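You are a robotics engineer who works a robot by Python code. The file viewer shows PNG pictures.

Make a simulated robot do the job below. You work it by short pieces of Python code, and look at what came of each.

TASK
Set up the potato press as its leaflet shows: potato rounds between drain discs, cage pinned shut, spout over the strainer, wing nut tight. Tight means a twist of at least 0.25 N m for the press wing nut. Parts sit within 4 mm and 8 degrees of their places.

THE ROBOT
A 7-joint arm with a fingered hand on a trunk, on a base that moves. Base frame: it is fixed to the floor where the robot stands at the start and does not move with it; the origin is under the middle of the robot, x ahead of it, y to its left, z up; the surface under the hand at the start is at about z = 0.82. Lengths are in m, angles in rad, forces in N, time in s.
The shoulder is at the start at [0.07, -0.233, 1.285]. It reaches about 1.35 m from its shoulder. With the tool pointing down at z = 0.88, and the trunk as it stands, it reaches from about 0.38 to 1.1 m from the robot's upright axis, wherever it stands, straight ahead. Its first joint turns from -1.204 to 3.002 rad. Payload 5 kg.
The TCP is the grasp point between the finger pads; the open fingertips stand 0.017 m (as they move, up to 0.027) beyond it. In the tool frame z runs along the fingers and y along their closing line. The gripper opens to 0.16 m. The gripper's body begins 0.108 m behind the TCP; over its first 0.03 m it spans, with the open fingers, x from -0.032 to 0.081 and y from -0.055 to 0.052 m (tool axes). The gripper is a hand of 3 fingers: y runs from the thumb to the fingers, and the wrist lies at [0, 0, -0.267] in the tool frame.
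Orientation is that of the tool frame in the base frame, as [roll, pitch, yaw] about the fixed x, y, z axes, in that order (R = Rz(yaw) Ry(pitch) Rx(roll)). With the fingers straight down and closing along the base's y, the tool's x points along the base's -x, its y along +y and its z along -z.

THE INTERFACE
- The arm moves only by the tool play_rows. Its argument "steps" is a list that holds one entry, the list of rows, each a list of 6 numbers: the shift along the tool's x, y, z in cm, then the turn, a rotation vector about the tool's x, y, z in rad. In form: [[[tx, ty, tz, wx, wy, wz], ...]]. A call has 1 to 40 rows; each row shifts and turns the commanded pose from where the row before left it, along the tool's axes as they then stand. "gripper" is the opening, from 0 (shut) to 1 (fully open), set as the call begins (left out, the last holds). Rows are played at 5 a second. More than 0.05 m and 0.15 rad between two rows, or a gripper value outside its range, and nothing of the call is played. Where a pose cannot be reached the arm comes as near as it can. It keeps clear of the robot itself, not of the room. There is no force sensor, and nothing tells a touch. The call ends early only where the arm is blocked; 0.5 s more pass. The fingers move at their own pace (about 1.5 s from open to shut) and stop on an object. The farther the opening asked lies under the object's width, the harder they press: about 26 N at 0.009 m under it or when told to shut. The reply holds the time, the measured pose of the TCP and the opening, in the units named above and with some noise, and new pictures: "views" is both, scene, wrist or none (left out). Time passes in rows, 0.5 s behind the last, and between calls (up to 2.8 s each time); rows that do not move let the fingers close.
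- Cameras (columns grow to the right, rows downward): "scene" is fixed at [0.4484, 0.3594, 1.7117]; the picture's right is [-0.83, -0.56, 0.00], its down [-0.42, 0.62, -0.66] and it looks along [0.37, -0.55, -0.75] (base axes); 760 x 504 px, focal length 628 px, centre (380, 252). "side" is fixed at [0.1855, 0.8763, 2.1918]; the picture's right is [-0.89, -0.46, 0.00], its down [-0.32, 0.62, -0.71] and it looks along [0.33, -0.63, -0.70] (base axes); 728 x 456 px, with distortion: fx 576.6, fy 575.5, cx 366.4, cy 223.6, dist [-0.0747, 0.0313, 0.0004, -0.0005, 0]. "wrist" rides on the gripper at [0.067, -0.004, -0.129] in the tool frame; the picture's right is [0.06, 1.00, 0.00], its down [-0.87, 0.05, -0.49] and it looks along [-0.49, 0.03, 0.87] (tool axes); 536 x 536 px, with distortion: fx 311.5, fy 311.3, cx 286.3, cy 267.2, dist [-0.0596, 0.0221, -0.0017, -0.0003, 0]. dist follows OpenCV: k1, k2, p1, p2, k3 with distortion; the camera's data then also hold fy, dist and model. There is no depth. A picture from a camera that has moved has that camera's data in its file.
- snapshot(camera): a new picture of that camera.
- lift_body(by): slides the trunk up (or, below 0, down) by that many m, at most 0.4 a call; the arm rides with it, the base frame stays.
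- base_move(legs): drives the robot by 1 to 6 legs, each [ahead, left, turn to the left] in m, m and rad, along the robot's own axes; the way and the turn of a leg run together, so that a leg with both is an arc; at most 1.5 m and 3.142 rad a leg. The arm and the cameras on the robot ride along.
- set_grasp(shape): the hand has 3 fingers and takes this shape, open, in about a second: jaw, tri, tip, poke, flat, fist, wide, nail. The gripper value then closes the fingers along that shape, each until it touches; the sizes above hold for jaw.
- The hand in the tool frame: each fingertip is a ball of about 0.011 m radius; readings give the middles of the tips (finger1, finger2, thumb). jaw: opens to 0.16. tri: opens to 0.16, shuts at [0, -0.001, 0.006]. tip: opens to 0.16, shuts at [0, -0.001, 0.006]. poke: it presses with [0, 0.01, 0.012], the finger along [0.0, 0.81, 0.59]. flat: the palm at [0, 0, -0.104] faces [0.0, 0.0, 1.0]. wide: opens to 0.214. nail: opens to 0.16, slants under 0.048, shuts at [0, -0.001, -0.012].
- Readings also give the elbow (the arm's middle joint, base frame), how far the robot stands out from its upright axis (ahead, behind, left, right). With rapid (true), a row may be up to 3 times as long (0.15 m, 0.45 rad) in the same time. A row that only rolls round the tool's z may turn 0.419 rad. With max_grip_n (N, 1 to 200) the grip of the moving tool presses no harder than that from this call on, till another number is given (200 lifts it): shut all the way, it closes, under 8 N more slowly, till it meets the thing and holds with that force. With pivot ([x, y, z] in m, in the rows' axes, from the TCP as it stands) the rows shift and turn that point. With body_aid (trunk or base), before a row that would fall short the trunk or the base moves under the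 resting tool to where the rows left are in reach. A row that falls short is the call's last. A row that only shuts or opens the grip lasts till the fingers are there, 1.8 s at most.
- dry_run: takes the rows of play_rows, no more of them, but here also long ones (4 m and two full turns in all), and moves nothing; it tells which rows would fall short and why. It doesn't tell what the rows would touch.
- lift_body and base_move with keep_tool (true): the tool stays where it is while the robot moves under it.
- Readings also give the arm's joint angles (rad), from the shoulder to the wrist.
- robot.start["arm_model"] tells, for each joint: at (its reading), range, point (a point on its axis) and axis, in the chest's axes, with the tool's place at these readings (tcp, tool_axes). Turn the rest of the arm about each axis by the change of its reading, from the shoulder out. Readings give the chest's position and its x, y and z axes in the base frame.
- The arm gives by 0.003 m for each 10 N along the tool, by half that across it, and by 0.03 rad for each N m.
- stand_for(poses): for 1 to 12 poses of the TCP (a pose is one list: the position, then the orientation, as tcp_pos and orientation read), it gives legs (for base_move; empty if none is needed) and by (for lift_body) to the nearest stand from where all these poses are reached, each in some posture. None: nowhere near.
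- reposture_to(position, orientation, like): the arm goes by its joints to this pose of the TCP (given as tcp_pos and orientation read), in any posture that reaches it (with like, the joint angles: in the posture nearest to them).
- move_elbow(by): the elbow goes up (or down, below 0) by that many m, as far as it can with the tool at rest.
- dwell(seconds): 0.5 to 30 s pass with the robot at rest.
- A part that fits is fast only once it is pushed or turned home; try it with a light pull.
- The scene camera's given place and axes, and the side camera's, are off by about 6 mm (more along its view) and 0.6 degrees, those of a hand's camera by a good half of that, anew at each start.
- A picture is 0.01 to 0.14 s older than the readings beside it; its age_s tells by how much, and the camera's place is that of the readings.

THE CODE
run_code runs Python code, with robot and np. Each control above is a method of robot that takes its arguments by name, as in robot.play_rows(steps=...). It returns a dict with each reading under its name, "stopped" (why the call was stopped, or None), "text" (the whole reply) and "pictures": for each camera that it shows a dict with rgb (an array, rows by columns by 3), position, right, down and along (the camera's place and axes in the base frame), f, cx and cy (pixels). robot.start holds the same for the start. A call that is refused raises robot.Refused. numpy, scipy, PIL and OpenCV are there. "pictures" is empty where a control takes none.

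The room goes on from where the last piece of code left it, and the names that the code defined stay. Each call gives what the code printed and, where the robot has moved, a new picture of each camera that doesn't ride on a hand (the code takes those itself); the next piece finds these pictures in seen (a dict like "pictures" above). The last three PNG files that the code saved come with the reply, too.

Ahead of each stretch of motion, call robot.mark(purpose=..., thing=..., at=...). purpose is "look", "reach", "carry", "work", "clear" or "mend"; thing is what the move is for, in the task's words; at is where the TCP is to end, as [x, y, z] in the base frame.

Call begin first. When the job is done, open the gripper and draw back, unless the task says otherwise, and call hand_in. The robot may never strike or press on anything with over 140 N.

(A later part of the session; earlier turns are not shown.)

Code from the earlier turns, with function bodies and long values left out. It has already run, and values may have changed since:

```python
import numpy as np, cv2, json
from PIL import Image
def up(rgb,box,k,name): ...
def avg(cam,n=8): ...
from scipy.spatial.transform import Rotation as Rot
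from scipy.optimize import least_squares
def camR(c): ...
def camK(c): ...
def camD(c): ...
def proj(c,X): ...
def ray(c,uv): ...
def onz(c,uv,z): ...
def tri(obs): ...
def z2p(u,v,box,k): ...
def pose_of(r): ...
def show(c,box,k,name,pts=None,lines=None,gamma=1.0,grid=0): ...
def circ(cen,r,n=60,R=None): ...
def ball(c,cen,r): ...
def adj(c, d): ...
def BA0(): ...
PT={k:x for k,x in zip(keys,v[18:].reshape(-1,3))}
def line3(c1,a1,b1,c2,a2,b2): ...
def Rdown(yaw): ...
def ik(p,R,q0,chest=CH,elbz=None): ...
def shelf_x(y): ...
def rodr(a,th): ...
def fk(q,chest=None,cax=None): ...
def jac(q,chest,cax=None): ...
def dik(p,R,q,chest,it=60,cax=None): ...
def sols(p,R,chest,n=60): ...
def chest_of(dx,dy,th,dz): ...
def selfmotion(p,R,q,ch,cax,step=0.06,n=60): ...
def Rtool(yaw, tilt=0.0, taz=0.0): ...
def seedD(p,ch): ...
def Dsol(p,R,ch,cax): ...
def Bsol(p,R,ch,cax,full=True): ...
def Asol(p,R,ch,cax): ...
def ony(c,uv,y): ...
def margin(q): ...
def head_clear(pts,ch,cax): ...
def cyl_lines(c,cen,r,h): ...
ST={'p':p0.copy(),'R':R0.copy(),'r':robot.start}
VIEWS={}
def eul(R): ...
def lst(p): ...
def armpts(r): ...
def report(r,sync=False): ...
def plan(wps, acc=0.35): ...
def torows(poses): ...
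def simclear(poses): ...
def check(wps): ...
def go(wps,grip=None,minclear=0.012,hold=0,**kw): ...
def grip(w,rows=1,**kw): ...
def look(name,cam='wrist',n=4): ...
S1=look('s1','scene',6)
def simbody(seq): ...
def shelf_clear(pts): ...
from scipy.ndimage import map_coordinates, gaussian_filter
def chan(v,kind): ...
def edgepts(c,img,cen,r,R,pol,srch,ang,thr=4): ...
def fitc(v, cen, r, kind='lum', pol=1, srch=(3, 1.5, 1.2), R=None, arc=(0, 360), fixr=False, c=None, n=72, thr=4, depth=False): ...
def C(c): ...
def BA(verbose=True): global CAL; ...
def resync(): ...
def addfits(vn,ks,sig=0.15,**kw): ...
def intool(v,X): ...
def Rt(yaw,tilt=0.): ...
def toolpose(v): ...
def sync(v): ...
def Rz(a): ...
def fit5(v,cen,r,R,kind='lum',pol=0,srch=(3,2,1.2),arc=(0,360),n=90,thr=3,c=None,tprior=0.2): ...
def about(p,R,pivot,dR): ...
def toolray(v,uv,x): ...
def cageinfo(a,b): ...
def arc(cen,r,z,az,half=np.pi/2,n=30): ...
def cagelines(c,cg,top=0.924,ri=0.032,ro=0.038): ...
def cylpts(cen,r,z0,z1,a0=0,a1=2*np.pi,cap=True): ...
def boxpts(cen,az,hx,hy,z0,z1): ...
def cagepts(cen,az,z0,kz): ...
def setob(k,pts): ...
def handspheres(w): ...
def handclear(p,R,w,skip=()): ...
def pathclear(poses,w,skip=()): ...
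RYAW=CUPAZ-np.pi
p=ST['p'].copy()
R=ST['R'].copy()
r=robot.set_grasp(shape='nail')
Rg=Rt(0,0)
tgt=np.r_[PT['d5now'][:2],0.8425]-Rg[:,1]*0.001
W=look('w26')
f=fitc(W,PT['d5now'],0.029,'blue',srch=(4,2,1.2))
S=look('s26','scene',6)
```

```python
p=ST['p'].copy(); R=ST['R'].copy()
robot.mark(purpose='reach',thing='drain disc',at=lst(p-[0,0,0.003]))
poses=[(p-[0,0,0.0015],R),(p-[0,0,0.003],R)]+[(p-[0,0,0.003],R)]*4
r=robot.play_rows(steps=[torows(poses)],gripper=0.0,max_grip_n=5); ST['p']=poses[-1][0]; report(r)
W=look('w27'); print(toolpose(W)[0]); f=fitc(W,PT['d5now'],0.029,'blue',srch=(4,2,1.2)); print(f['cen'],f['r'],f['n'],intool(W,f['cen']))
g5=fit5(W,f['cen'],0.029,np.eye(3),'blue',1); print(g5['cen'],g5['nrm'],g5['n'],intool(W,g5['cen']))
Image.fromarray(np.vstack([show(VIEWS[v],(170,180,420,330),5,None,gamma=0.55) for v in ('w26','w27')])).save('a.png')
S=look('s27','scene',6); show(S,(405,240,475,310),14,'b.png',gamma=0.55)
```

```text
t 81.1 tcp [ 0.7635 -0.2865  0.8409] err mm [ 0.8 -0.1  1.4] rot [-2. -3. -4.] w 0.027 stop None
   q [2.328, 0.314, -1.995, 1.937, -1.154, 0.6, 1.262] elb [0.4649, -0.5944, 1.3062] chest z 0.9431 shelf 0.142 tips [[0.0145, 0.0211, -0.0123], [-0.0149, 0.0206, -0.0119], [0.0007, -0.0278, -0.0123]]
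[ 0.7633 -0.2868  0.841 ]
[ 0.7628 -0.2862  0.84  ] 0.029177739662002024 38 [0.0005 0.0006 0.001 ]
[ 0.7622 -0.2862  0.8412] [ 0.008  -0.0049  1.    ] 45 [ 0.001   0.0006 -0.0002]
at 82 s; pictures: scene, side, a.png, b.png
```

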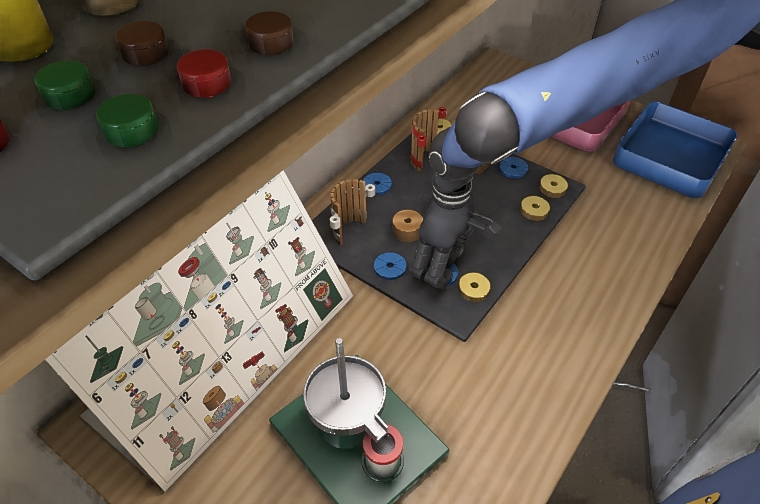

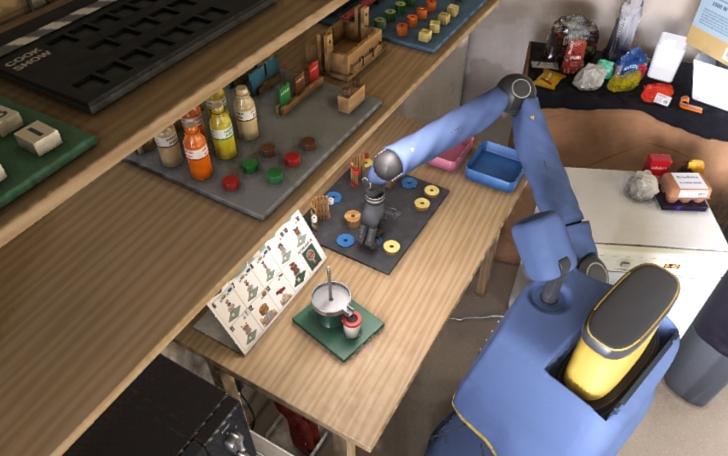

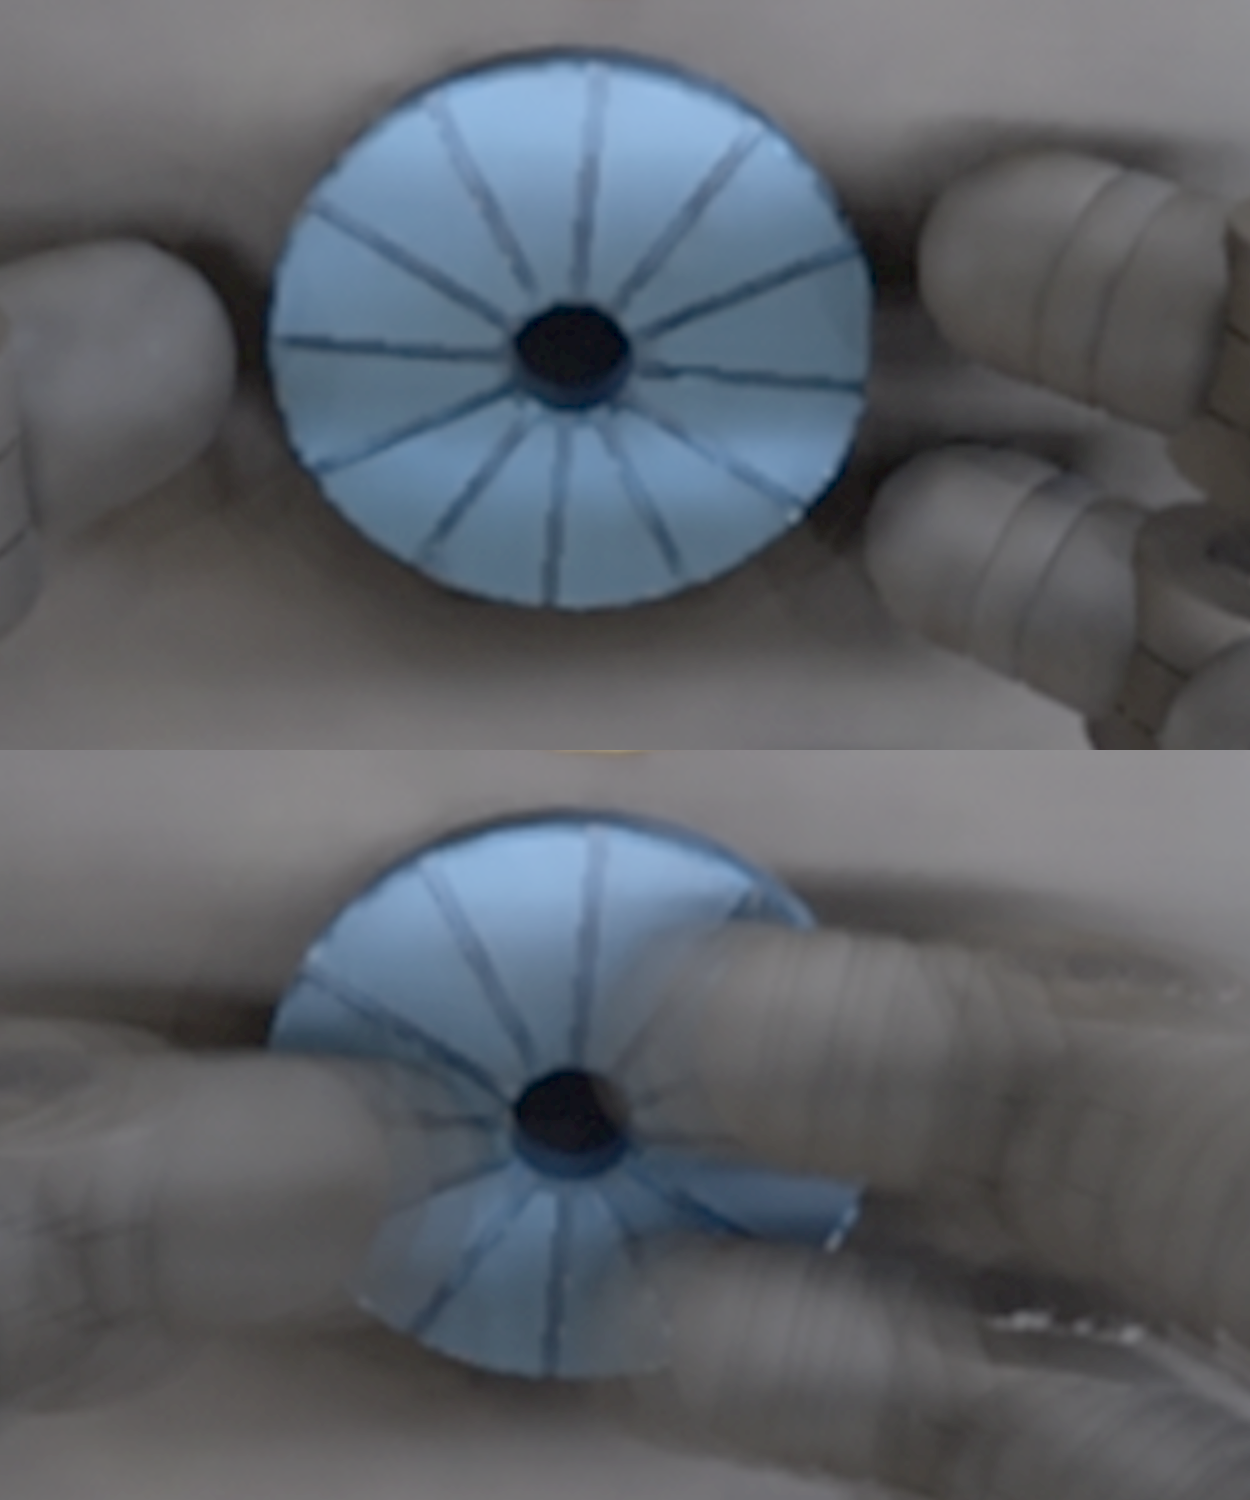

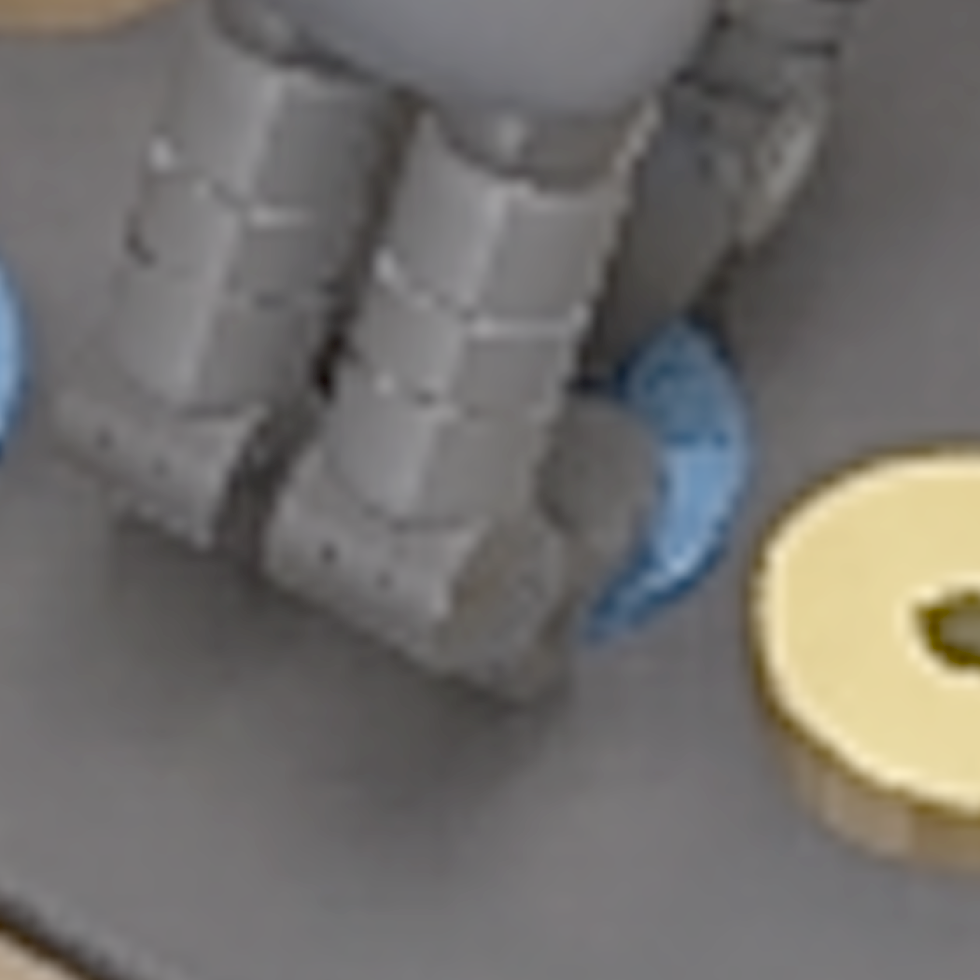

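```python
W=look('w28'); show(W,(130,180,460,360),4,'a.png',gamma=0.5)
print(robot.dry_run(steps=[[[0,0,0,0,0,0]]])['text'])
print(toolpose(W)[0])
S=look('s28','scene',8); show(S,(400,230,480,310),12,'b.png',gamma=0.45)
show(S1,(510,270,590,345),14,'c.png',gamma=0.5)
print(seen.keys())
```

```text
every row is in reach
fingertips at the last pose, as now bent (base frame): [[0.747, -0.276, 0.851], [0.777, -0.276, 0.851], [0.762, -0.302, 0.853]]
[ 0.7633 -0.2868  0.841 ]
dict_keys(['scene', 'side'])
at 82 s; pictures: scene, side, a.png, b.png, c.png
```

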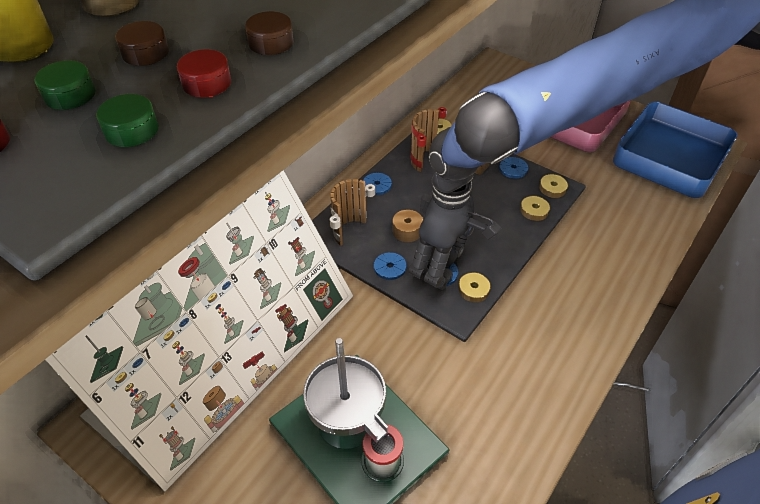

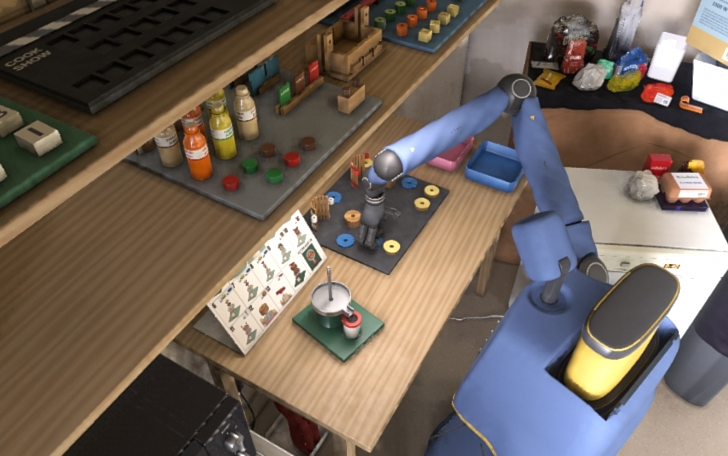

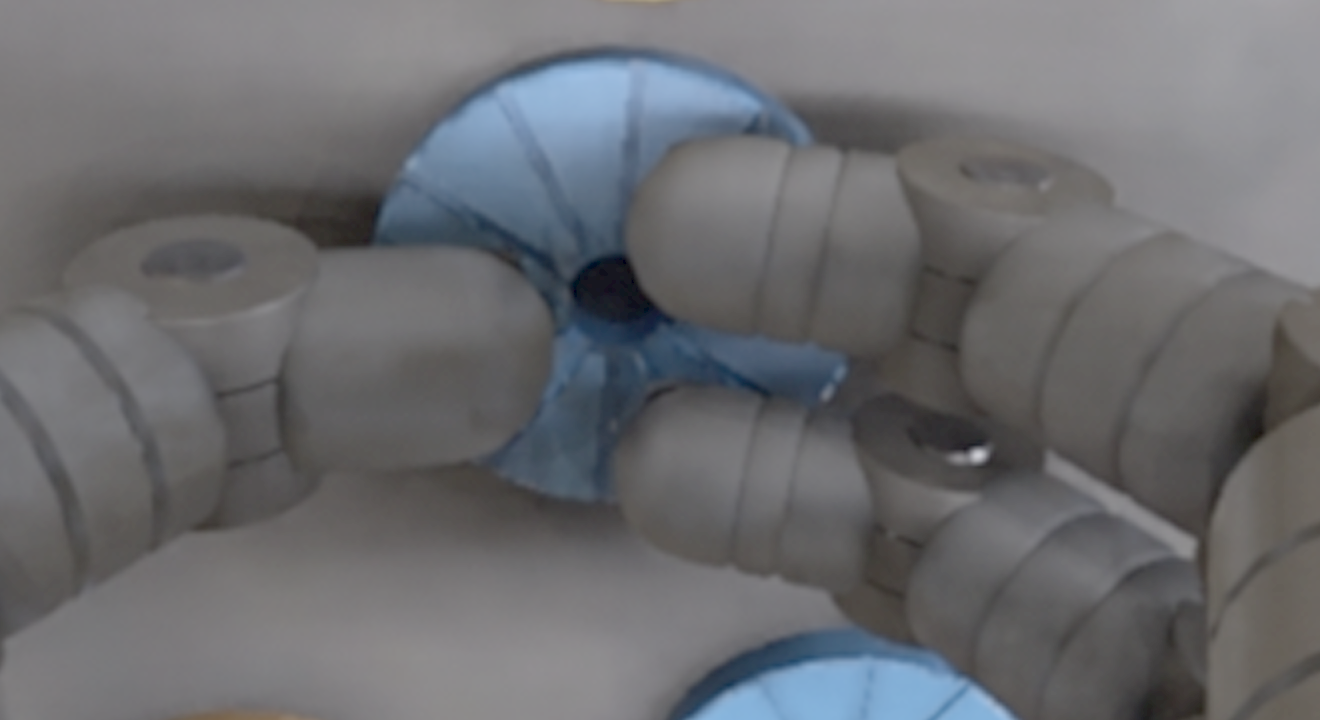

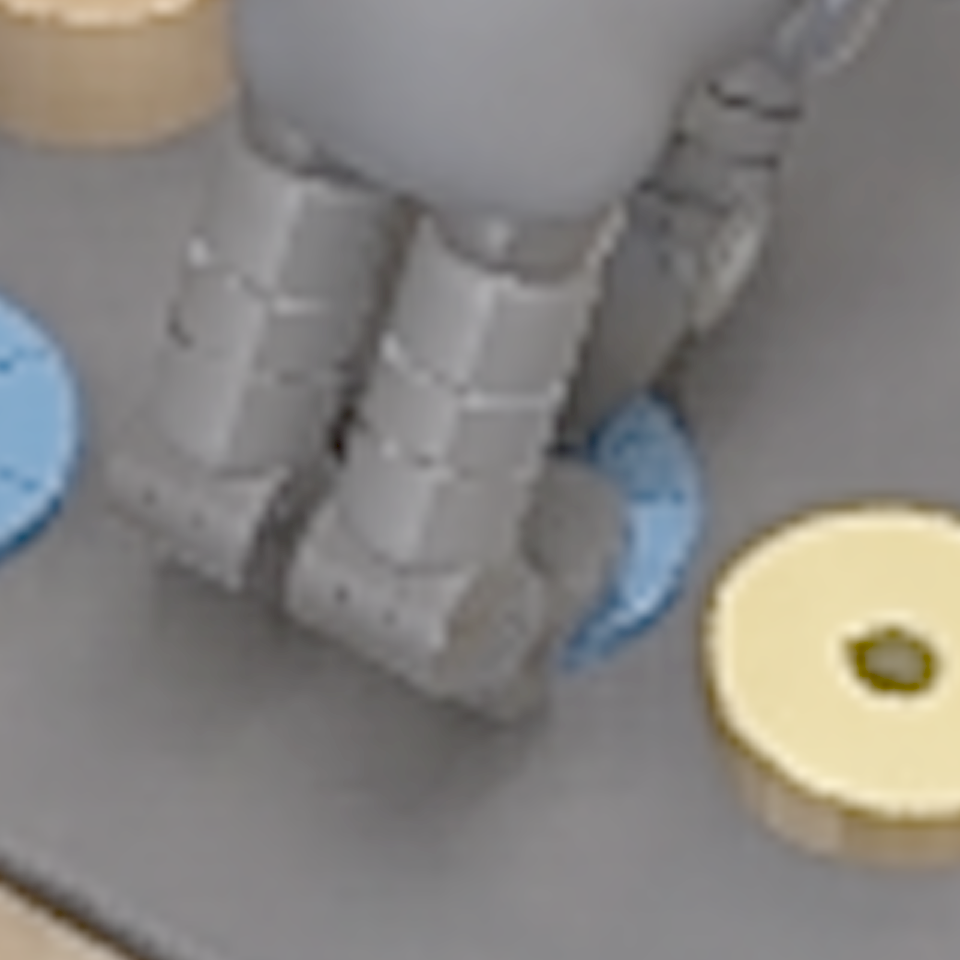

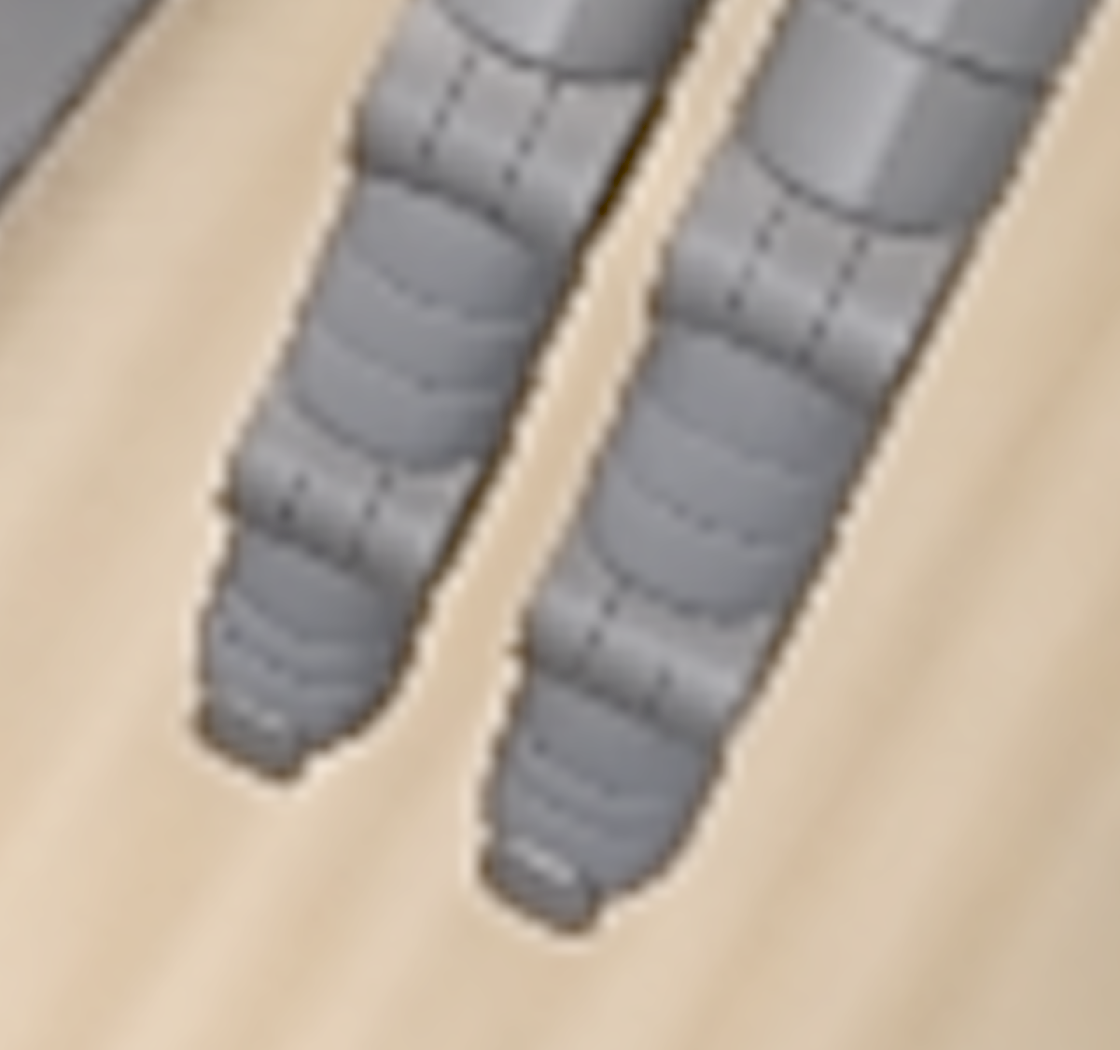

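```python
p=ST['p'].copy(); R=ST['R'].copy()
robot.mark(purpose='mend',thing='drain disc',at=lst(p+[0,0,0.004]))
poses=[(p+[-0.0005,0,0.004],R)]*3
r=robot.play_rows(steps=[torows(poses)],gripper=0.055/0.16,max_grip_n=20); ST['p']=poses[-1][0]; report(r)
W=look('w29'); print(toolpose(W)[0]); f=fitc(W,PT['d5now'],0.029,'blue',srch=(4,2,1.2)); print(f['cen'],f['r'],f['n'],intool(W,f['cen']))
print(robot.dry_run(steps=[[[0,0,0,0,0,0]]])['text'])
show(W,(150,180,440,340),4.5,'a.png',gamma=0.5)
```

```text
t 82.6 tcp [ 0.7617 -0.2865  0.8434] err mm [-0.5 -0.1 -0.1] rot [-2. -3. -4.] w 0.0528 stop None
   q [2.332, 0.314, -1.993, 1.937, -1.157, 0.604, 1.26] elb [0.4657, -0.5949, 1.3086] chest z 0.9431 shelf 0.142 tips [[0.0151, 0.0371, -0.0074], [-0.0149, 0.0365, -0.0066], [-0.0001, -0.0389, -0.0074]]
[ 0.7632 -0.2875  0.8439]
[ 0.7629 -0.287   0.84  ] 0.02897465192840251 58 [0.0003 0.0005 0.0039]
every row is in reach
fingertips at the last pose, as now bent (base frame): [[0.747, -0.249, 0.851], [0.777, -0.249, 0.851], [0.762, -0.325, 0.852]]
at 83 s; pictures: scene, side, a.png
```

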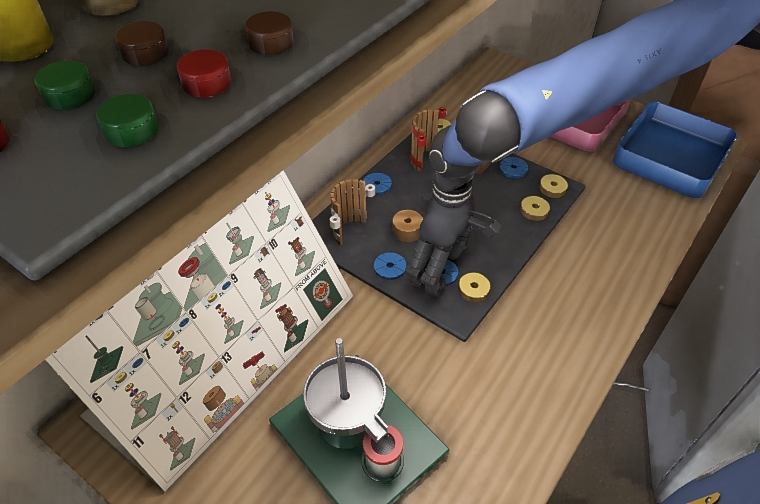

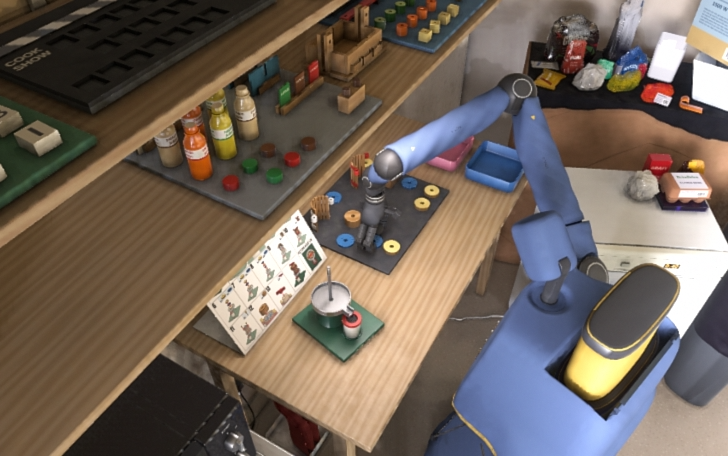

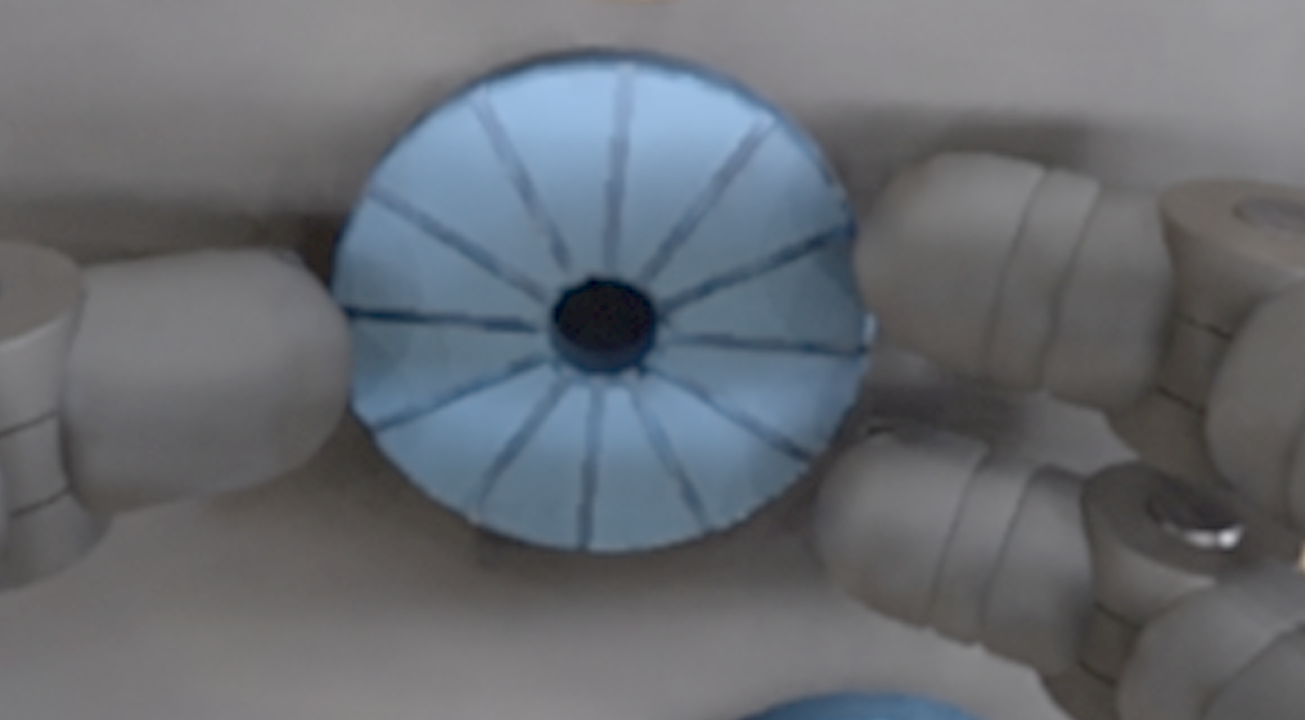

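```python
p=ST['p'].copy(); R=ST['R'].copy(); tgt=np.r_[p[:2],0.832]
robot.mark(purpose='reach',thing='drain disc',at=lst(tgt))
go([(tgt,R,0.004)])
W=look('w30'); print(toolpose(W)[0])
grip(0.040,rows=3,max_grip_n=5)
W=look('w31'); print(toolpose(W)[0]); f=fitc(W,PT['d5now'],0.029,'blue',srch=(4,2,1.2)); print(f['cen'],f['r'],f['n'],intool(W,f['cen']))
g5=fit5(W,f['cen'],0.029,np.eye(3),'blue',1); print(g5['cen'],g5['nrm'],g5['n'],intool(W,g5['cen']))
Image.fromarray(np.vstack([show(VIEWS[v],(160,190,430,340),5,None,gamma=0.5) for v in ('w30','w31')])).save('a.png')
S=look('s31','scene',6); show(S,(405,240,475,310),14,'b.png',gamma=0.5)
```

```text
3 rows; clear (np.float64(0.144), np.float64(0.144), array([ 2.32,  0.32, -2.  ,  1.94, -1.15,  0.59,  1.26]), np.float64(0.0))
t 83.7 tcp [ 0.7615 -0.2872  0.8366] err mm [-0.7 -0.8  4.6] rot [-4. -6. -4.] w 0.0543 stop None
   q [2.321, 0.314, -1.993, 1.941, -1.155, 0.592, 1.264] elb [0.4662, -0.5946, 1.3064] chest z 0.9448 shelf 0.145 tips [[0.0151, 0.0371, -0.0074], [-0.0151, 0.0377, -0.0066], [-0.0004, -0.0392, -0.0088]]
[ 0.7616 -0.2859  0.836 ]
t 84.8 tcp [ 0.7628 -0.287   0.8331] err mm [ 0.6 -0.6  1.1] rot [-6. -4. -4.] w 0.0494 stop None
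   q [2.318, 0.311, -1.995, 1.941, -1.155, 0.588, 1.265] elb [0.4696, -0.5942, 1.3023] chest z 0.9445 shelf 0.146 tips [[0.0152, 0.0338, -0.0111], [-0.0148, 0.0334, -0.0115], [0.0005, -0.0368, -0.0114]]
[ 0.7636 -0.2868  0.8326]
[ 0.7625 -0.2857  0.84  ] 0.028628868835472 50 [ 0.001   0.001  -0.0074]
[ 0.7635 -0.2857  0.8383] [-0.0009 -0.0032  1.    ] 63 [ 0.0001  0.001  -0.0058]
at 85 s; pictures: scene, side, a.png, b.png
```

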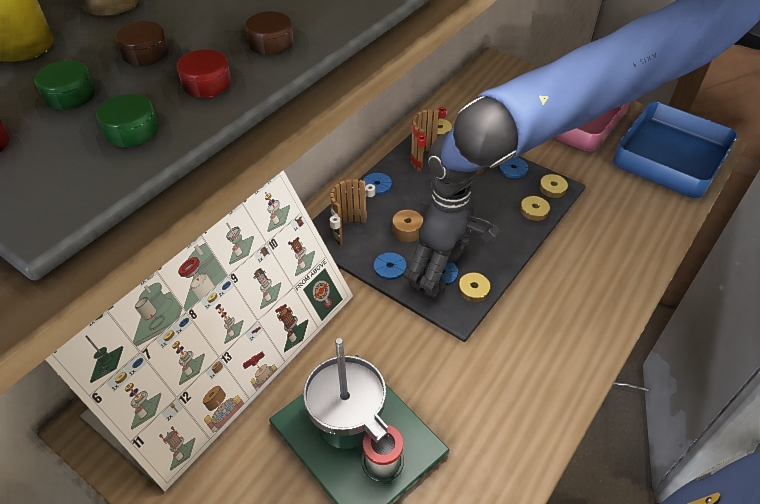

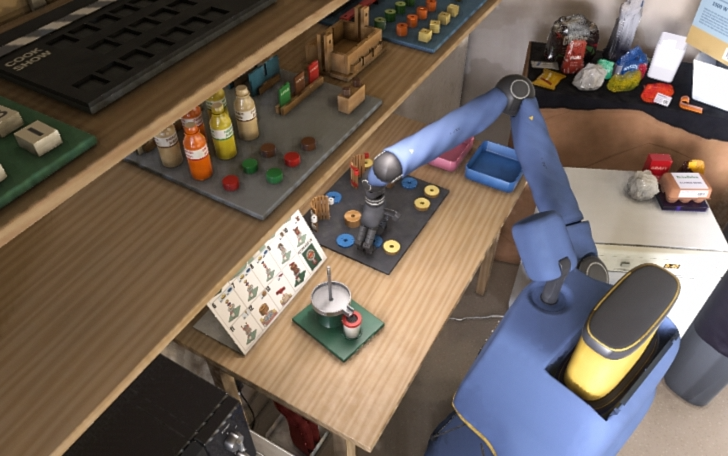

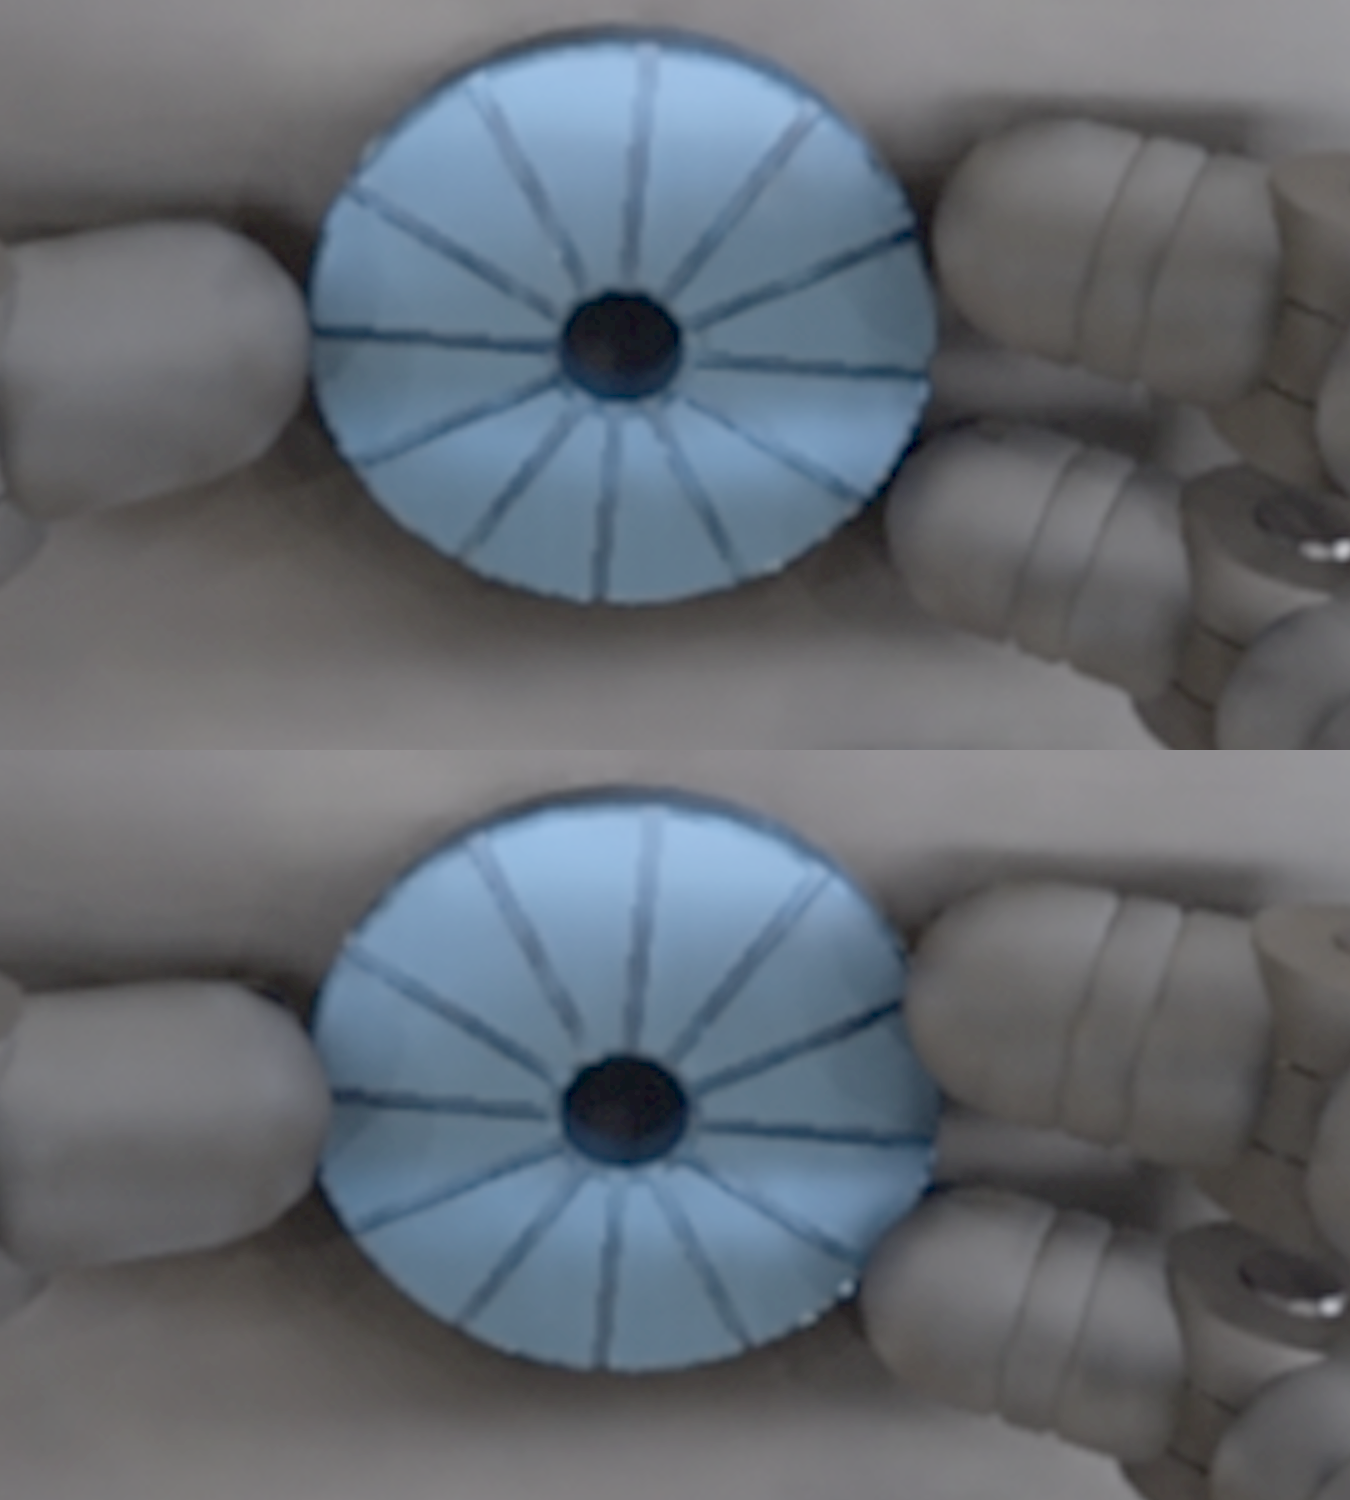

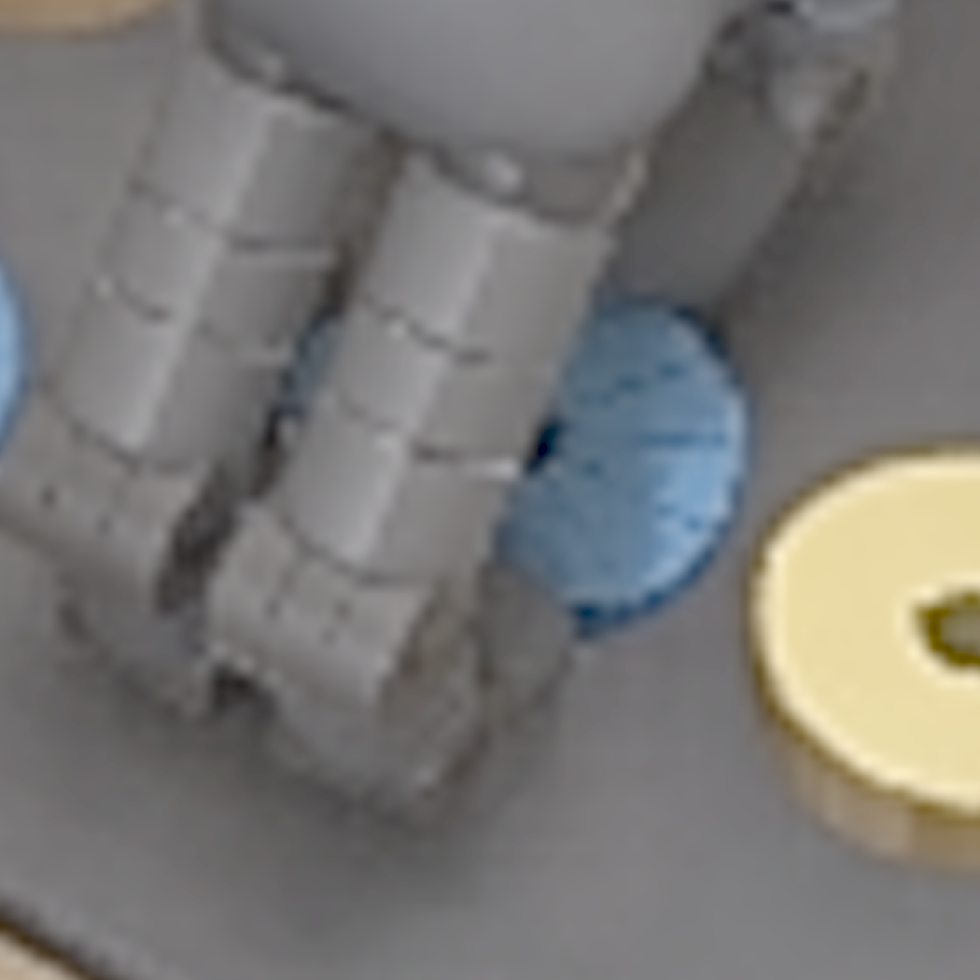

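```python
p=ST['p'].copy(); R=ST['R'].copy()
robot.mark(purpose='carry',thing='drain disc',at=lst(p+[0,0,0.026]))
go([(p+[0,0,0.026],R,0.008)])
W=look('w32'); p,R=toolpose(W); print(p)
g5=fit5(W,p+R@np.array([0,0.001,-0.006]),0.029,np.eye(3),'blue',1,srch=(5,3,1.2)); print(g5['cen'],g5['nrm'],g5['n'],intool(W,g5['cen']))
Image.fromarray(np.vstack([show(VIEWS[v],(160,190,430,340),5,None,gamma=0.5) for v in ('w31','w32')])).save('a.png')
```

```text
4 rows; clear (np.float64(0.135), np.float64(0.135), array([ 2.34,  0.32, -1.99,  1.92, -1.17,  0.63,  1.24]), np.float64(0.0))
t 85.9 tcp [ 0.7624 -0.2864  0.8583] err mm [ 0.2 -0.   0.3] rot [ 1. -5. -1.] w 0.0493 stop None
   q [2.347, 0.312, -1.99, 1.925, -1.164, 0.627, 1.25] elb [0.4615, -0.591, 1.3163] chest z 0.9447 shelf 0.133 tips [[0.0152, 0.0338, -0.0111], [-0.0148, 0.0334, -0.0115], [0.0002, -0.0359, -0.0125]]
[ 0.7623 -0.2859  0.8583]
[ 0.7626 -0.2842  0.8635] [-0.0062  0.0381  0.9993] 42 [-0.0002  0.0017 -0.0052]
at 86 s; pictures: scene, side, a.png
```

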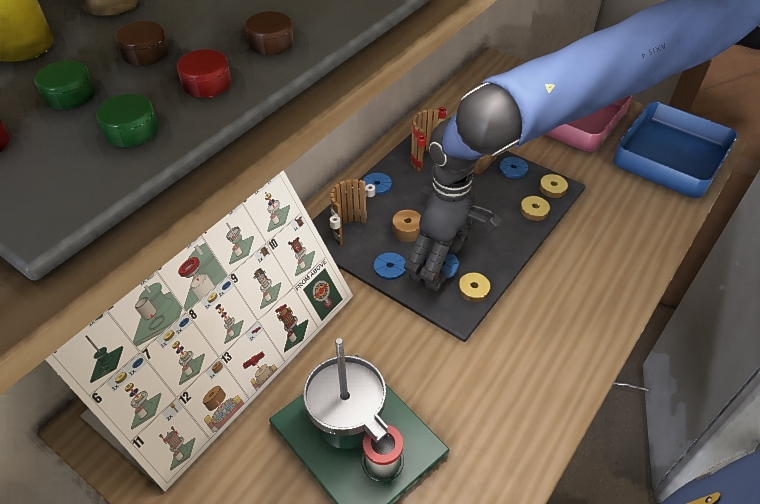

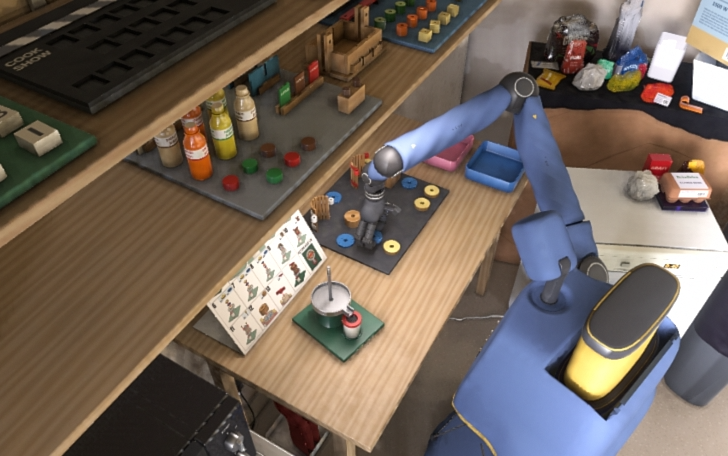

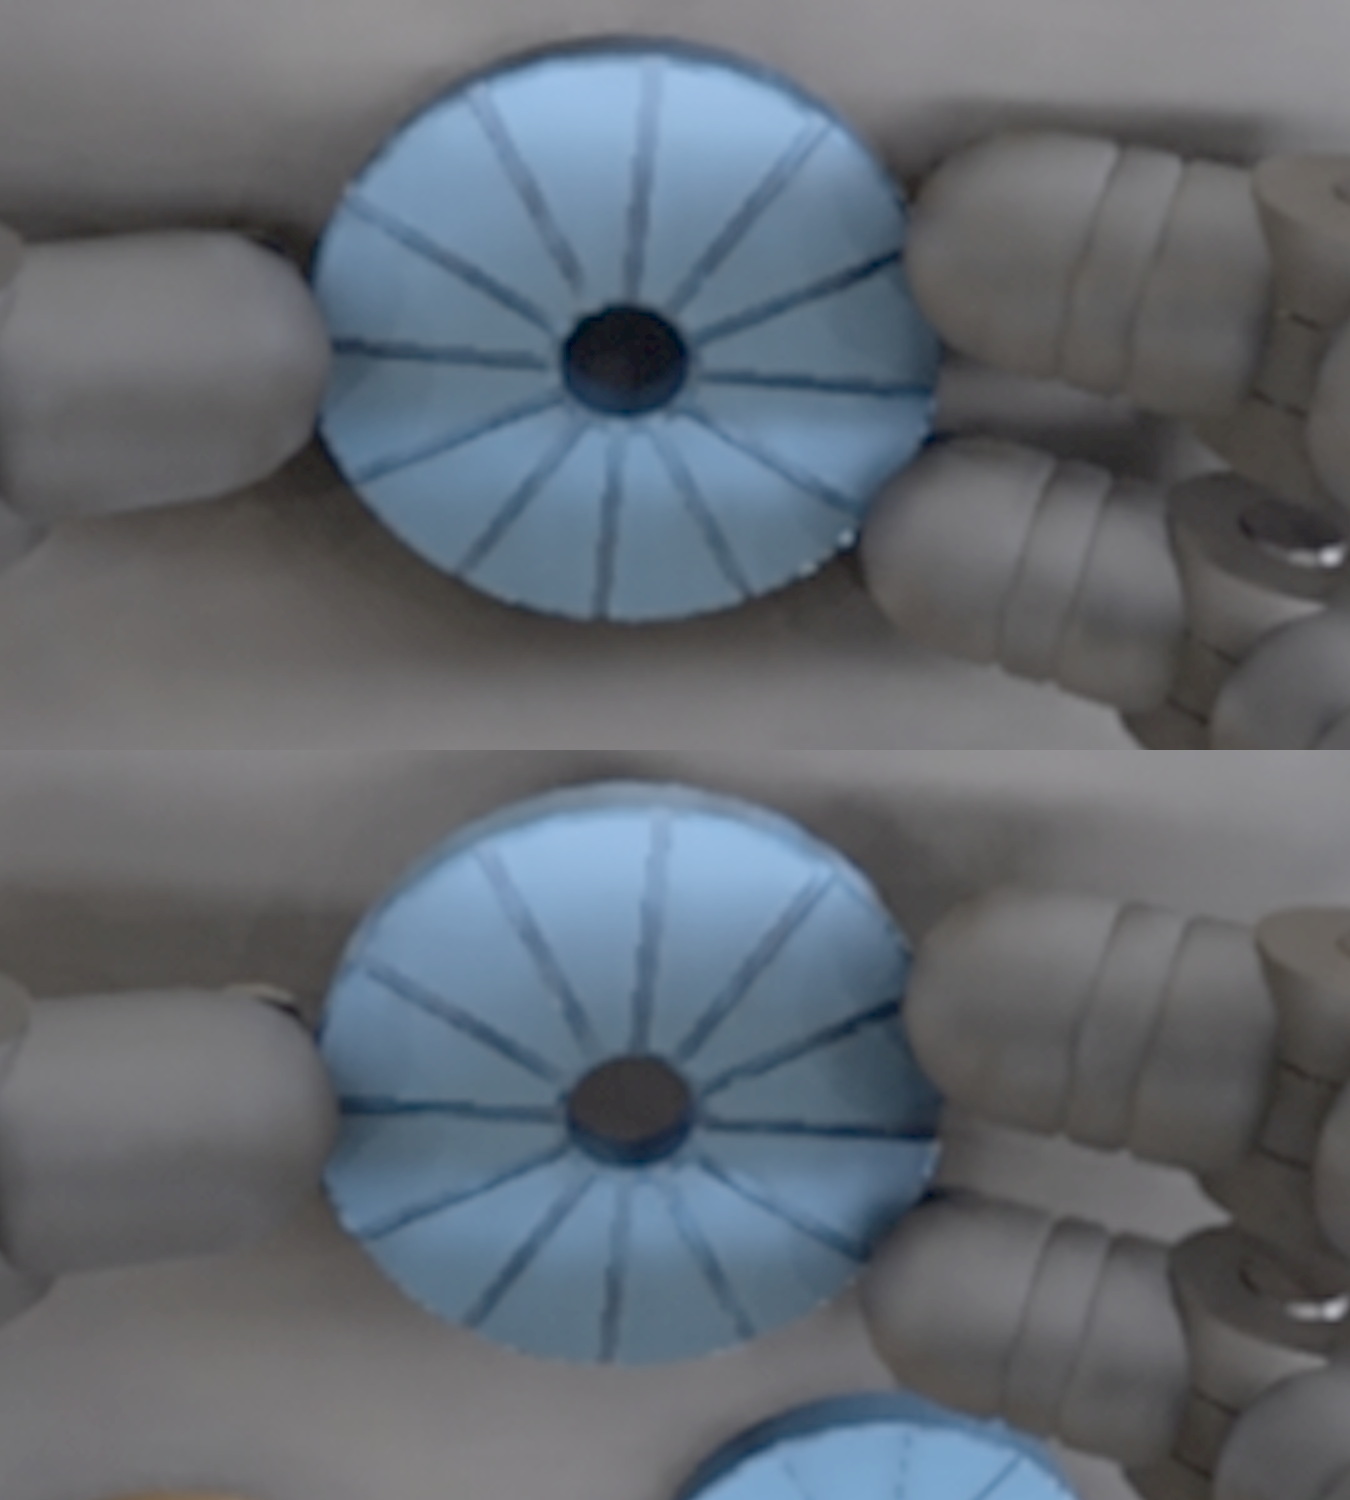

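```python
def colour_edges(c,f,cen,r,R,ang,srch,thr):
    d=np.c_[np.cos(ang),np.sin(ang),0*ang]@R.T; t=np.c_[-np.sin(ang),np.cos(ang),0*ang]@R.T
    uv=proj(c,cen+r*d); tn=proj(c,cen+r*d+1e-4*t)-uv; tn/=np.linalg.norm(tn,axis=1,keepdims=True); n=np.c_[tn[:,1],-tn[:,0]]
    s=np.arange(-srch-0.5,srch+0.51,0.1); Pp=uv[:,None]+n[:,None]*s[None,:,None]
    pr=np.stack([map_coordinates(f[...,i],[Pp[...,1],Pp[...,0]],order=3,mode='nearest') for i in range(3)],-1)
    g=np.linalg.norm(pr[:,10:]-pr[:,:-10],axis=-1); ss=s[5:-5]; k=g.argmax(1); ok=(k>0)&(k<len(ss)-1)&(g.max(1)>thr)
    return uv+n*ss[k][:,None],n,ok
def fitmulti(v,cen,nrm,circles,srch=(4,2.5,1.5,1.2),thr=4,zprior=None,tprior=1.0):
    # circles: (radius, depth below top, a0, a1) with angles from the direction toward the camera
    c=C(v); f=v['f32']; cen=np.array(cen,float); nrm=np.array(nrm,float); nrm/=np.linalg.norm(nrm); z0=cen[2]
    x=c['position']-cen; x-=nrm*(x@nrm); x/=np.linalg.norm(x); R=np.c_[x,np.cross(nrm,x),nrm]
    for sr in srch:
        D=[]
        for r,h,a0,a1 in circles:
            ang=np.radians(np.arange(a0,a1,max(3,min(12,0.12/r)))); E,N,ok=colour_edges(c,f,cen-R[:,2]*h,r,R,ang,min(sr,2.5) if h else sr,thr)
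            D.append((np.c_[r*np.cos(ang),r*np.sin(ang),-h+0*ang][ok],E[ok],N[ok]))
        Pl,E,N=[np.vstack([d[i] for d in D]) for i in range(3)]
        un=lambda x:(cen+x[:3]*1e-3,R@Rot.from_rotvec([x[3]*0.01,x[4]*0.01,0]).as_matrix())
        def res(x):
            ce,Rr=un(x); return np.r_[((proj(c,ce+Pl@Rr.T)-E)*N).sum(1),x[:2]*1e-3,(ce[2]-z0)*1e3*(zprior or 1e-3),x[3:]*0.01*tprior]
        s=least_squares(res,np.zeros(5),loss='cauchy',f_scale=0.3); cen,R=un(s.x)
    e=s.fun[:-5]
    L=[proj(c,np.c_[r*np.cos(a),r*np.sin(a),-h+0*a]@R.T+cen) for r,h,a0,a1 in circles for a in [np.radians(np.linspace(a0,a1,40))]]
    return dict(cen=cen,nrm=R[:,2],rms=round(float(np.median(np.abs(e))),2),n=int((np.abs(e)<0.6).sum()),tot=len(e),L=L)
DISC=[(0.029,0,-60,60),(0.029,0,125,235),(0.029,0.006,-40,40),(0.0063,0,0,360)]
for vn in ('w22','w26','w30','w31','w32'):
    v=VIEWS[vn]; p,R=toolpose(v); c0=PT['d5now'] if vn!='w32' else g5['cen']
    if vn=='w22': c0=PT['disc5']
    f=fitmulti(v,c0,[0,0,1],DISC); print(vn,f['cen'],f['nrm'],f['rms'],f['n'],f['tot'],intool(v,f['cen']))
DT=intool(W,f['cen']); DN=toolpose(W)[1].T@f['nrm']; setob('disc5',None)
show(W,(200,185,380,325),7,'a.png',gamma=0.6,lines=f['L'])
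def rodpose(DT,DN,h,tilt,gap):
    # tool pose that holds the part's underside gap above the rod's tip, the hand leaned by tilt
    R=Rt(RYAW,tilt); n=R@DN; side=R[:,1]-np.array([0,0,R[2,1]]); side/=np.linalg.norm(side)
    R=Rot.from_rotvec(np.cross([0,0,1.],side)*-(n@side)).as_matrix()@R
    return PT['rodtop']+[0,0,gap]-R@(DT-DN*h),R
for tl in (0,3,5):
    hov,R=rodpose(DT,DN,0.006,tl,0.005); print(tl,hov,R@DN,simclear([(hov+[-0.1,-0.1,0],R),(hov+[0,0,0.008],R)]))
```

```text
w22 [ 0.7631 -0.2835  0.8388] [-0.0006 -0.0006  1.    ] 0.23 76 98 [-0.0016  0.0013  0.0115]
w26 [ 0.7622 -0.2852  0.8403] [-0.0015  0.0032  1.    ] 0.23 79 95 [0.0008 0.0006 0.0042]
w30 [ 0.7638 -0.285   0.8334] [-0.0903  0.0017  0.9959] 0.28 60 84 [-0.0021  0.0008  0.0025]
w31 [ 0.7635 -0.2857  0.8382] [-0.0025 -0.0005  1.    ] 0.21 80 102 [ 0.0001  0.001  -0.0056]
w32 [ 0.7619 -0.2842  0.8645] [0.0279 0.0485 0.9984] 0.22 76 96 [ 0.0004  0.0017 -0.0062]
0 [0.7328 0.0347 1.056 ] [ 0.0313 -0.0084  0.9995] (np.float64(0.001), np.float64(-0.01), array([ 2.56, -0.1 , -1.72,  1.53, -1.24,  0.99,  1.68]), np.float64(0.0))
3 [0.7328 0.0347 1.0561] [-0.0192  0.0052  0.9998] (np.float64(0.01), np.float64(-0.0), array([ 2.57, -0.09, -1.71,  1.55, -1.23,  0.94,  1.71]), np.float64(0.0))
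5 [0.7328 0.0346 1.0561] [-0.0528  0.0144  0.9985] (np.float64(0.017), np.float64(0.007), array([ 2.58, -0.09, -1.7 ,  1.57, -1.23,  0.91,  1.72]), np.float64(0.0))
at 86 s; pictures: a.png
```

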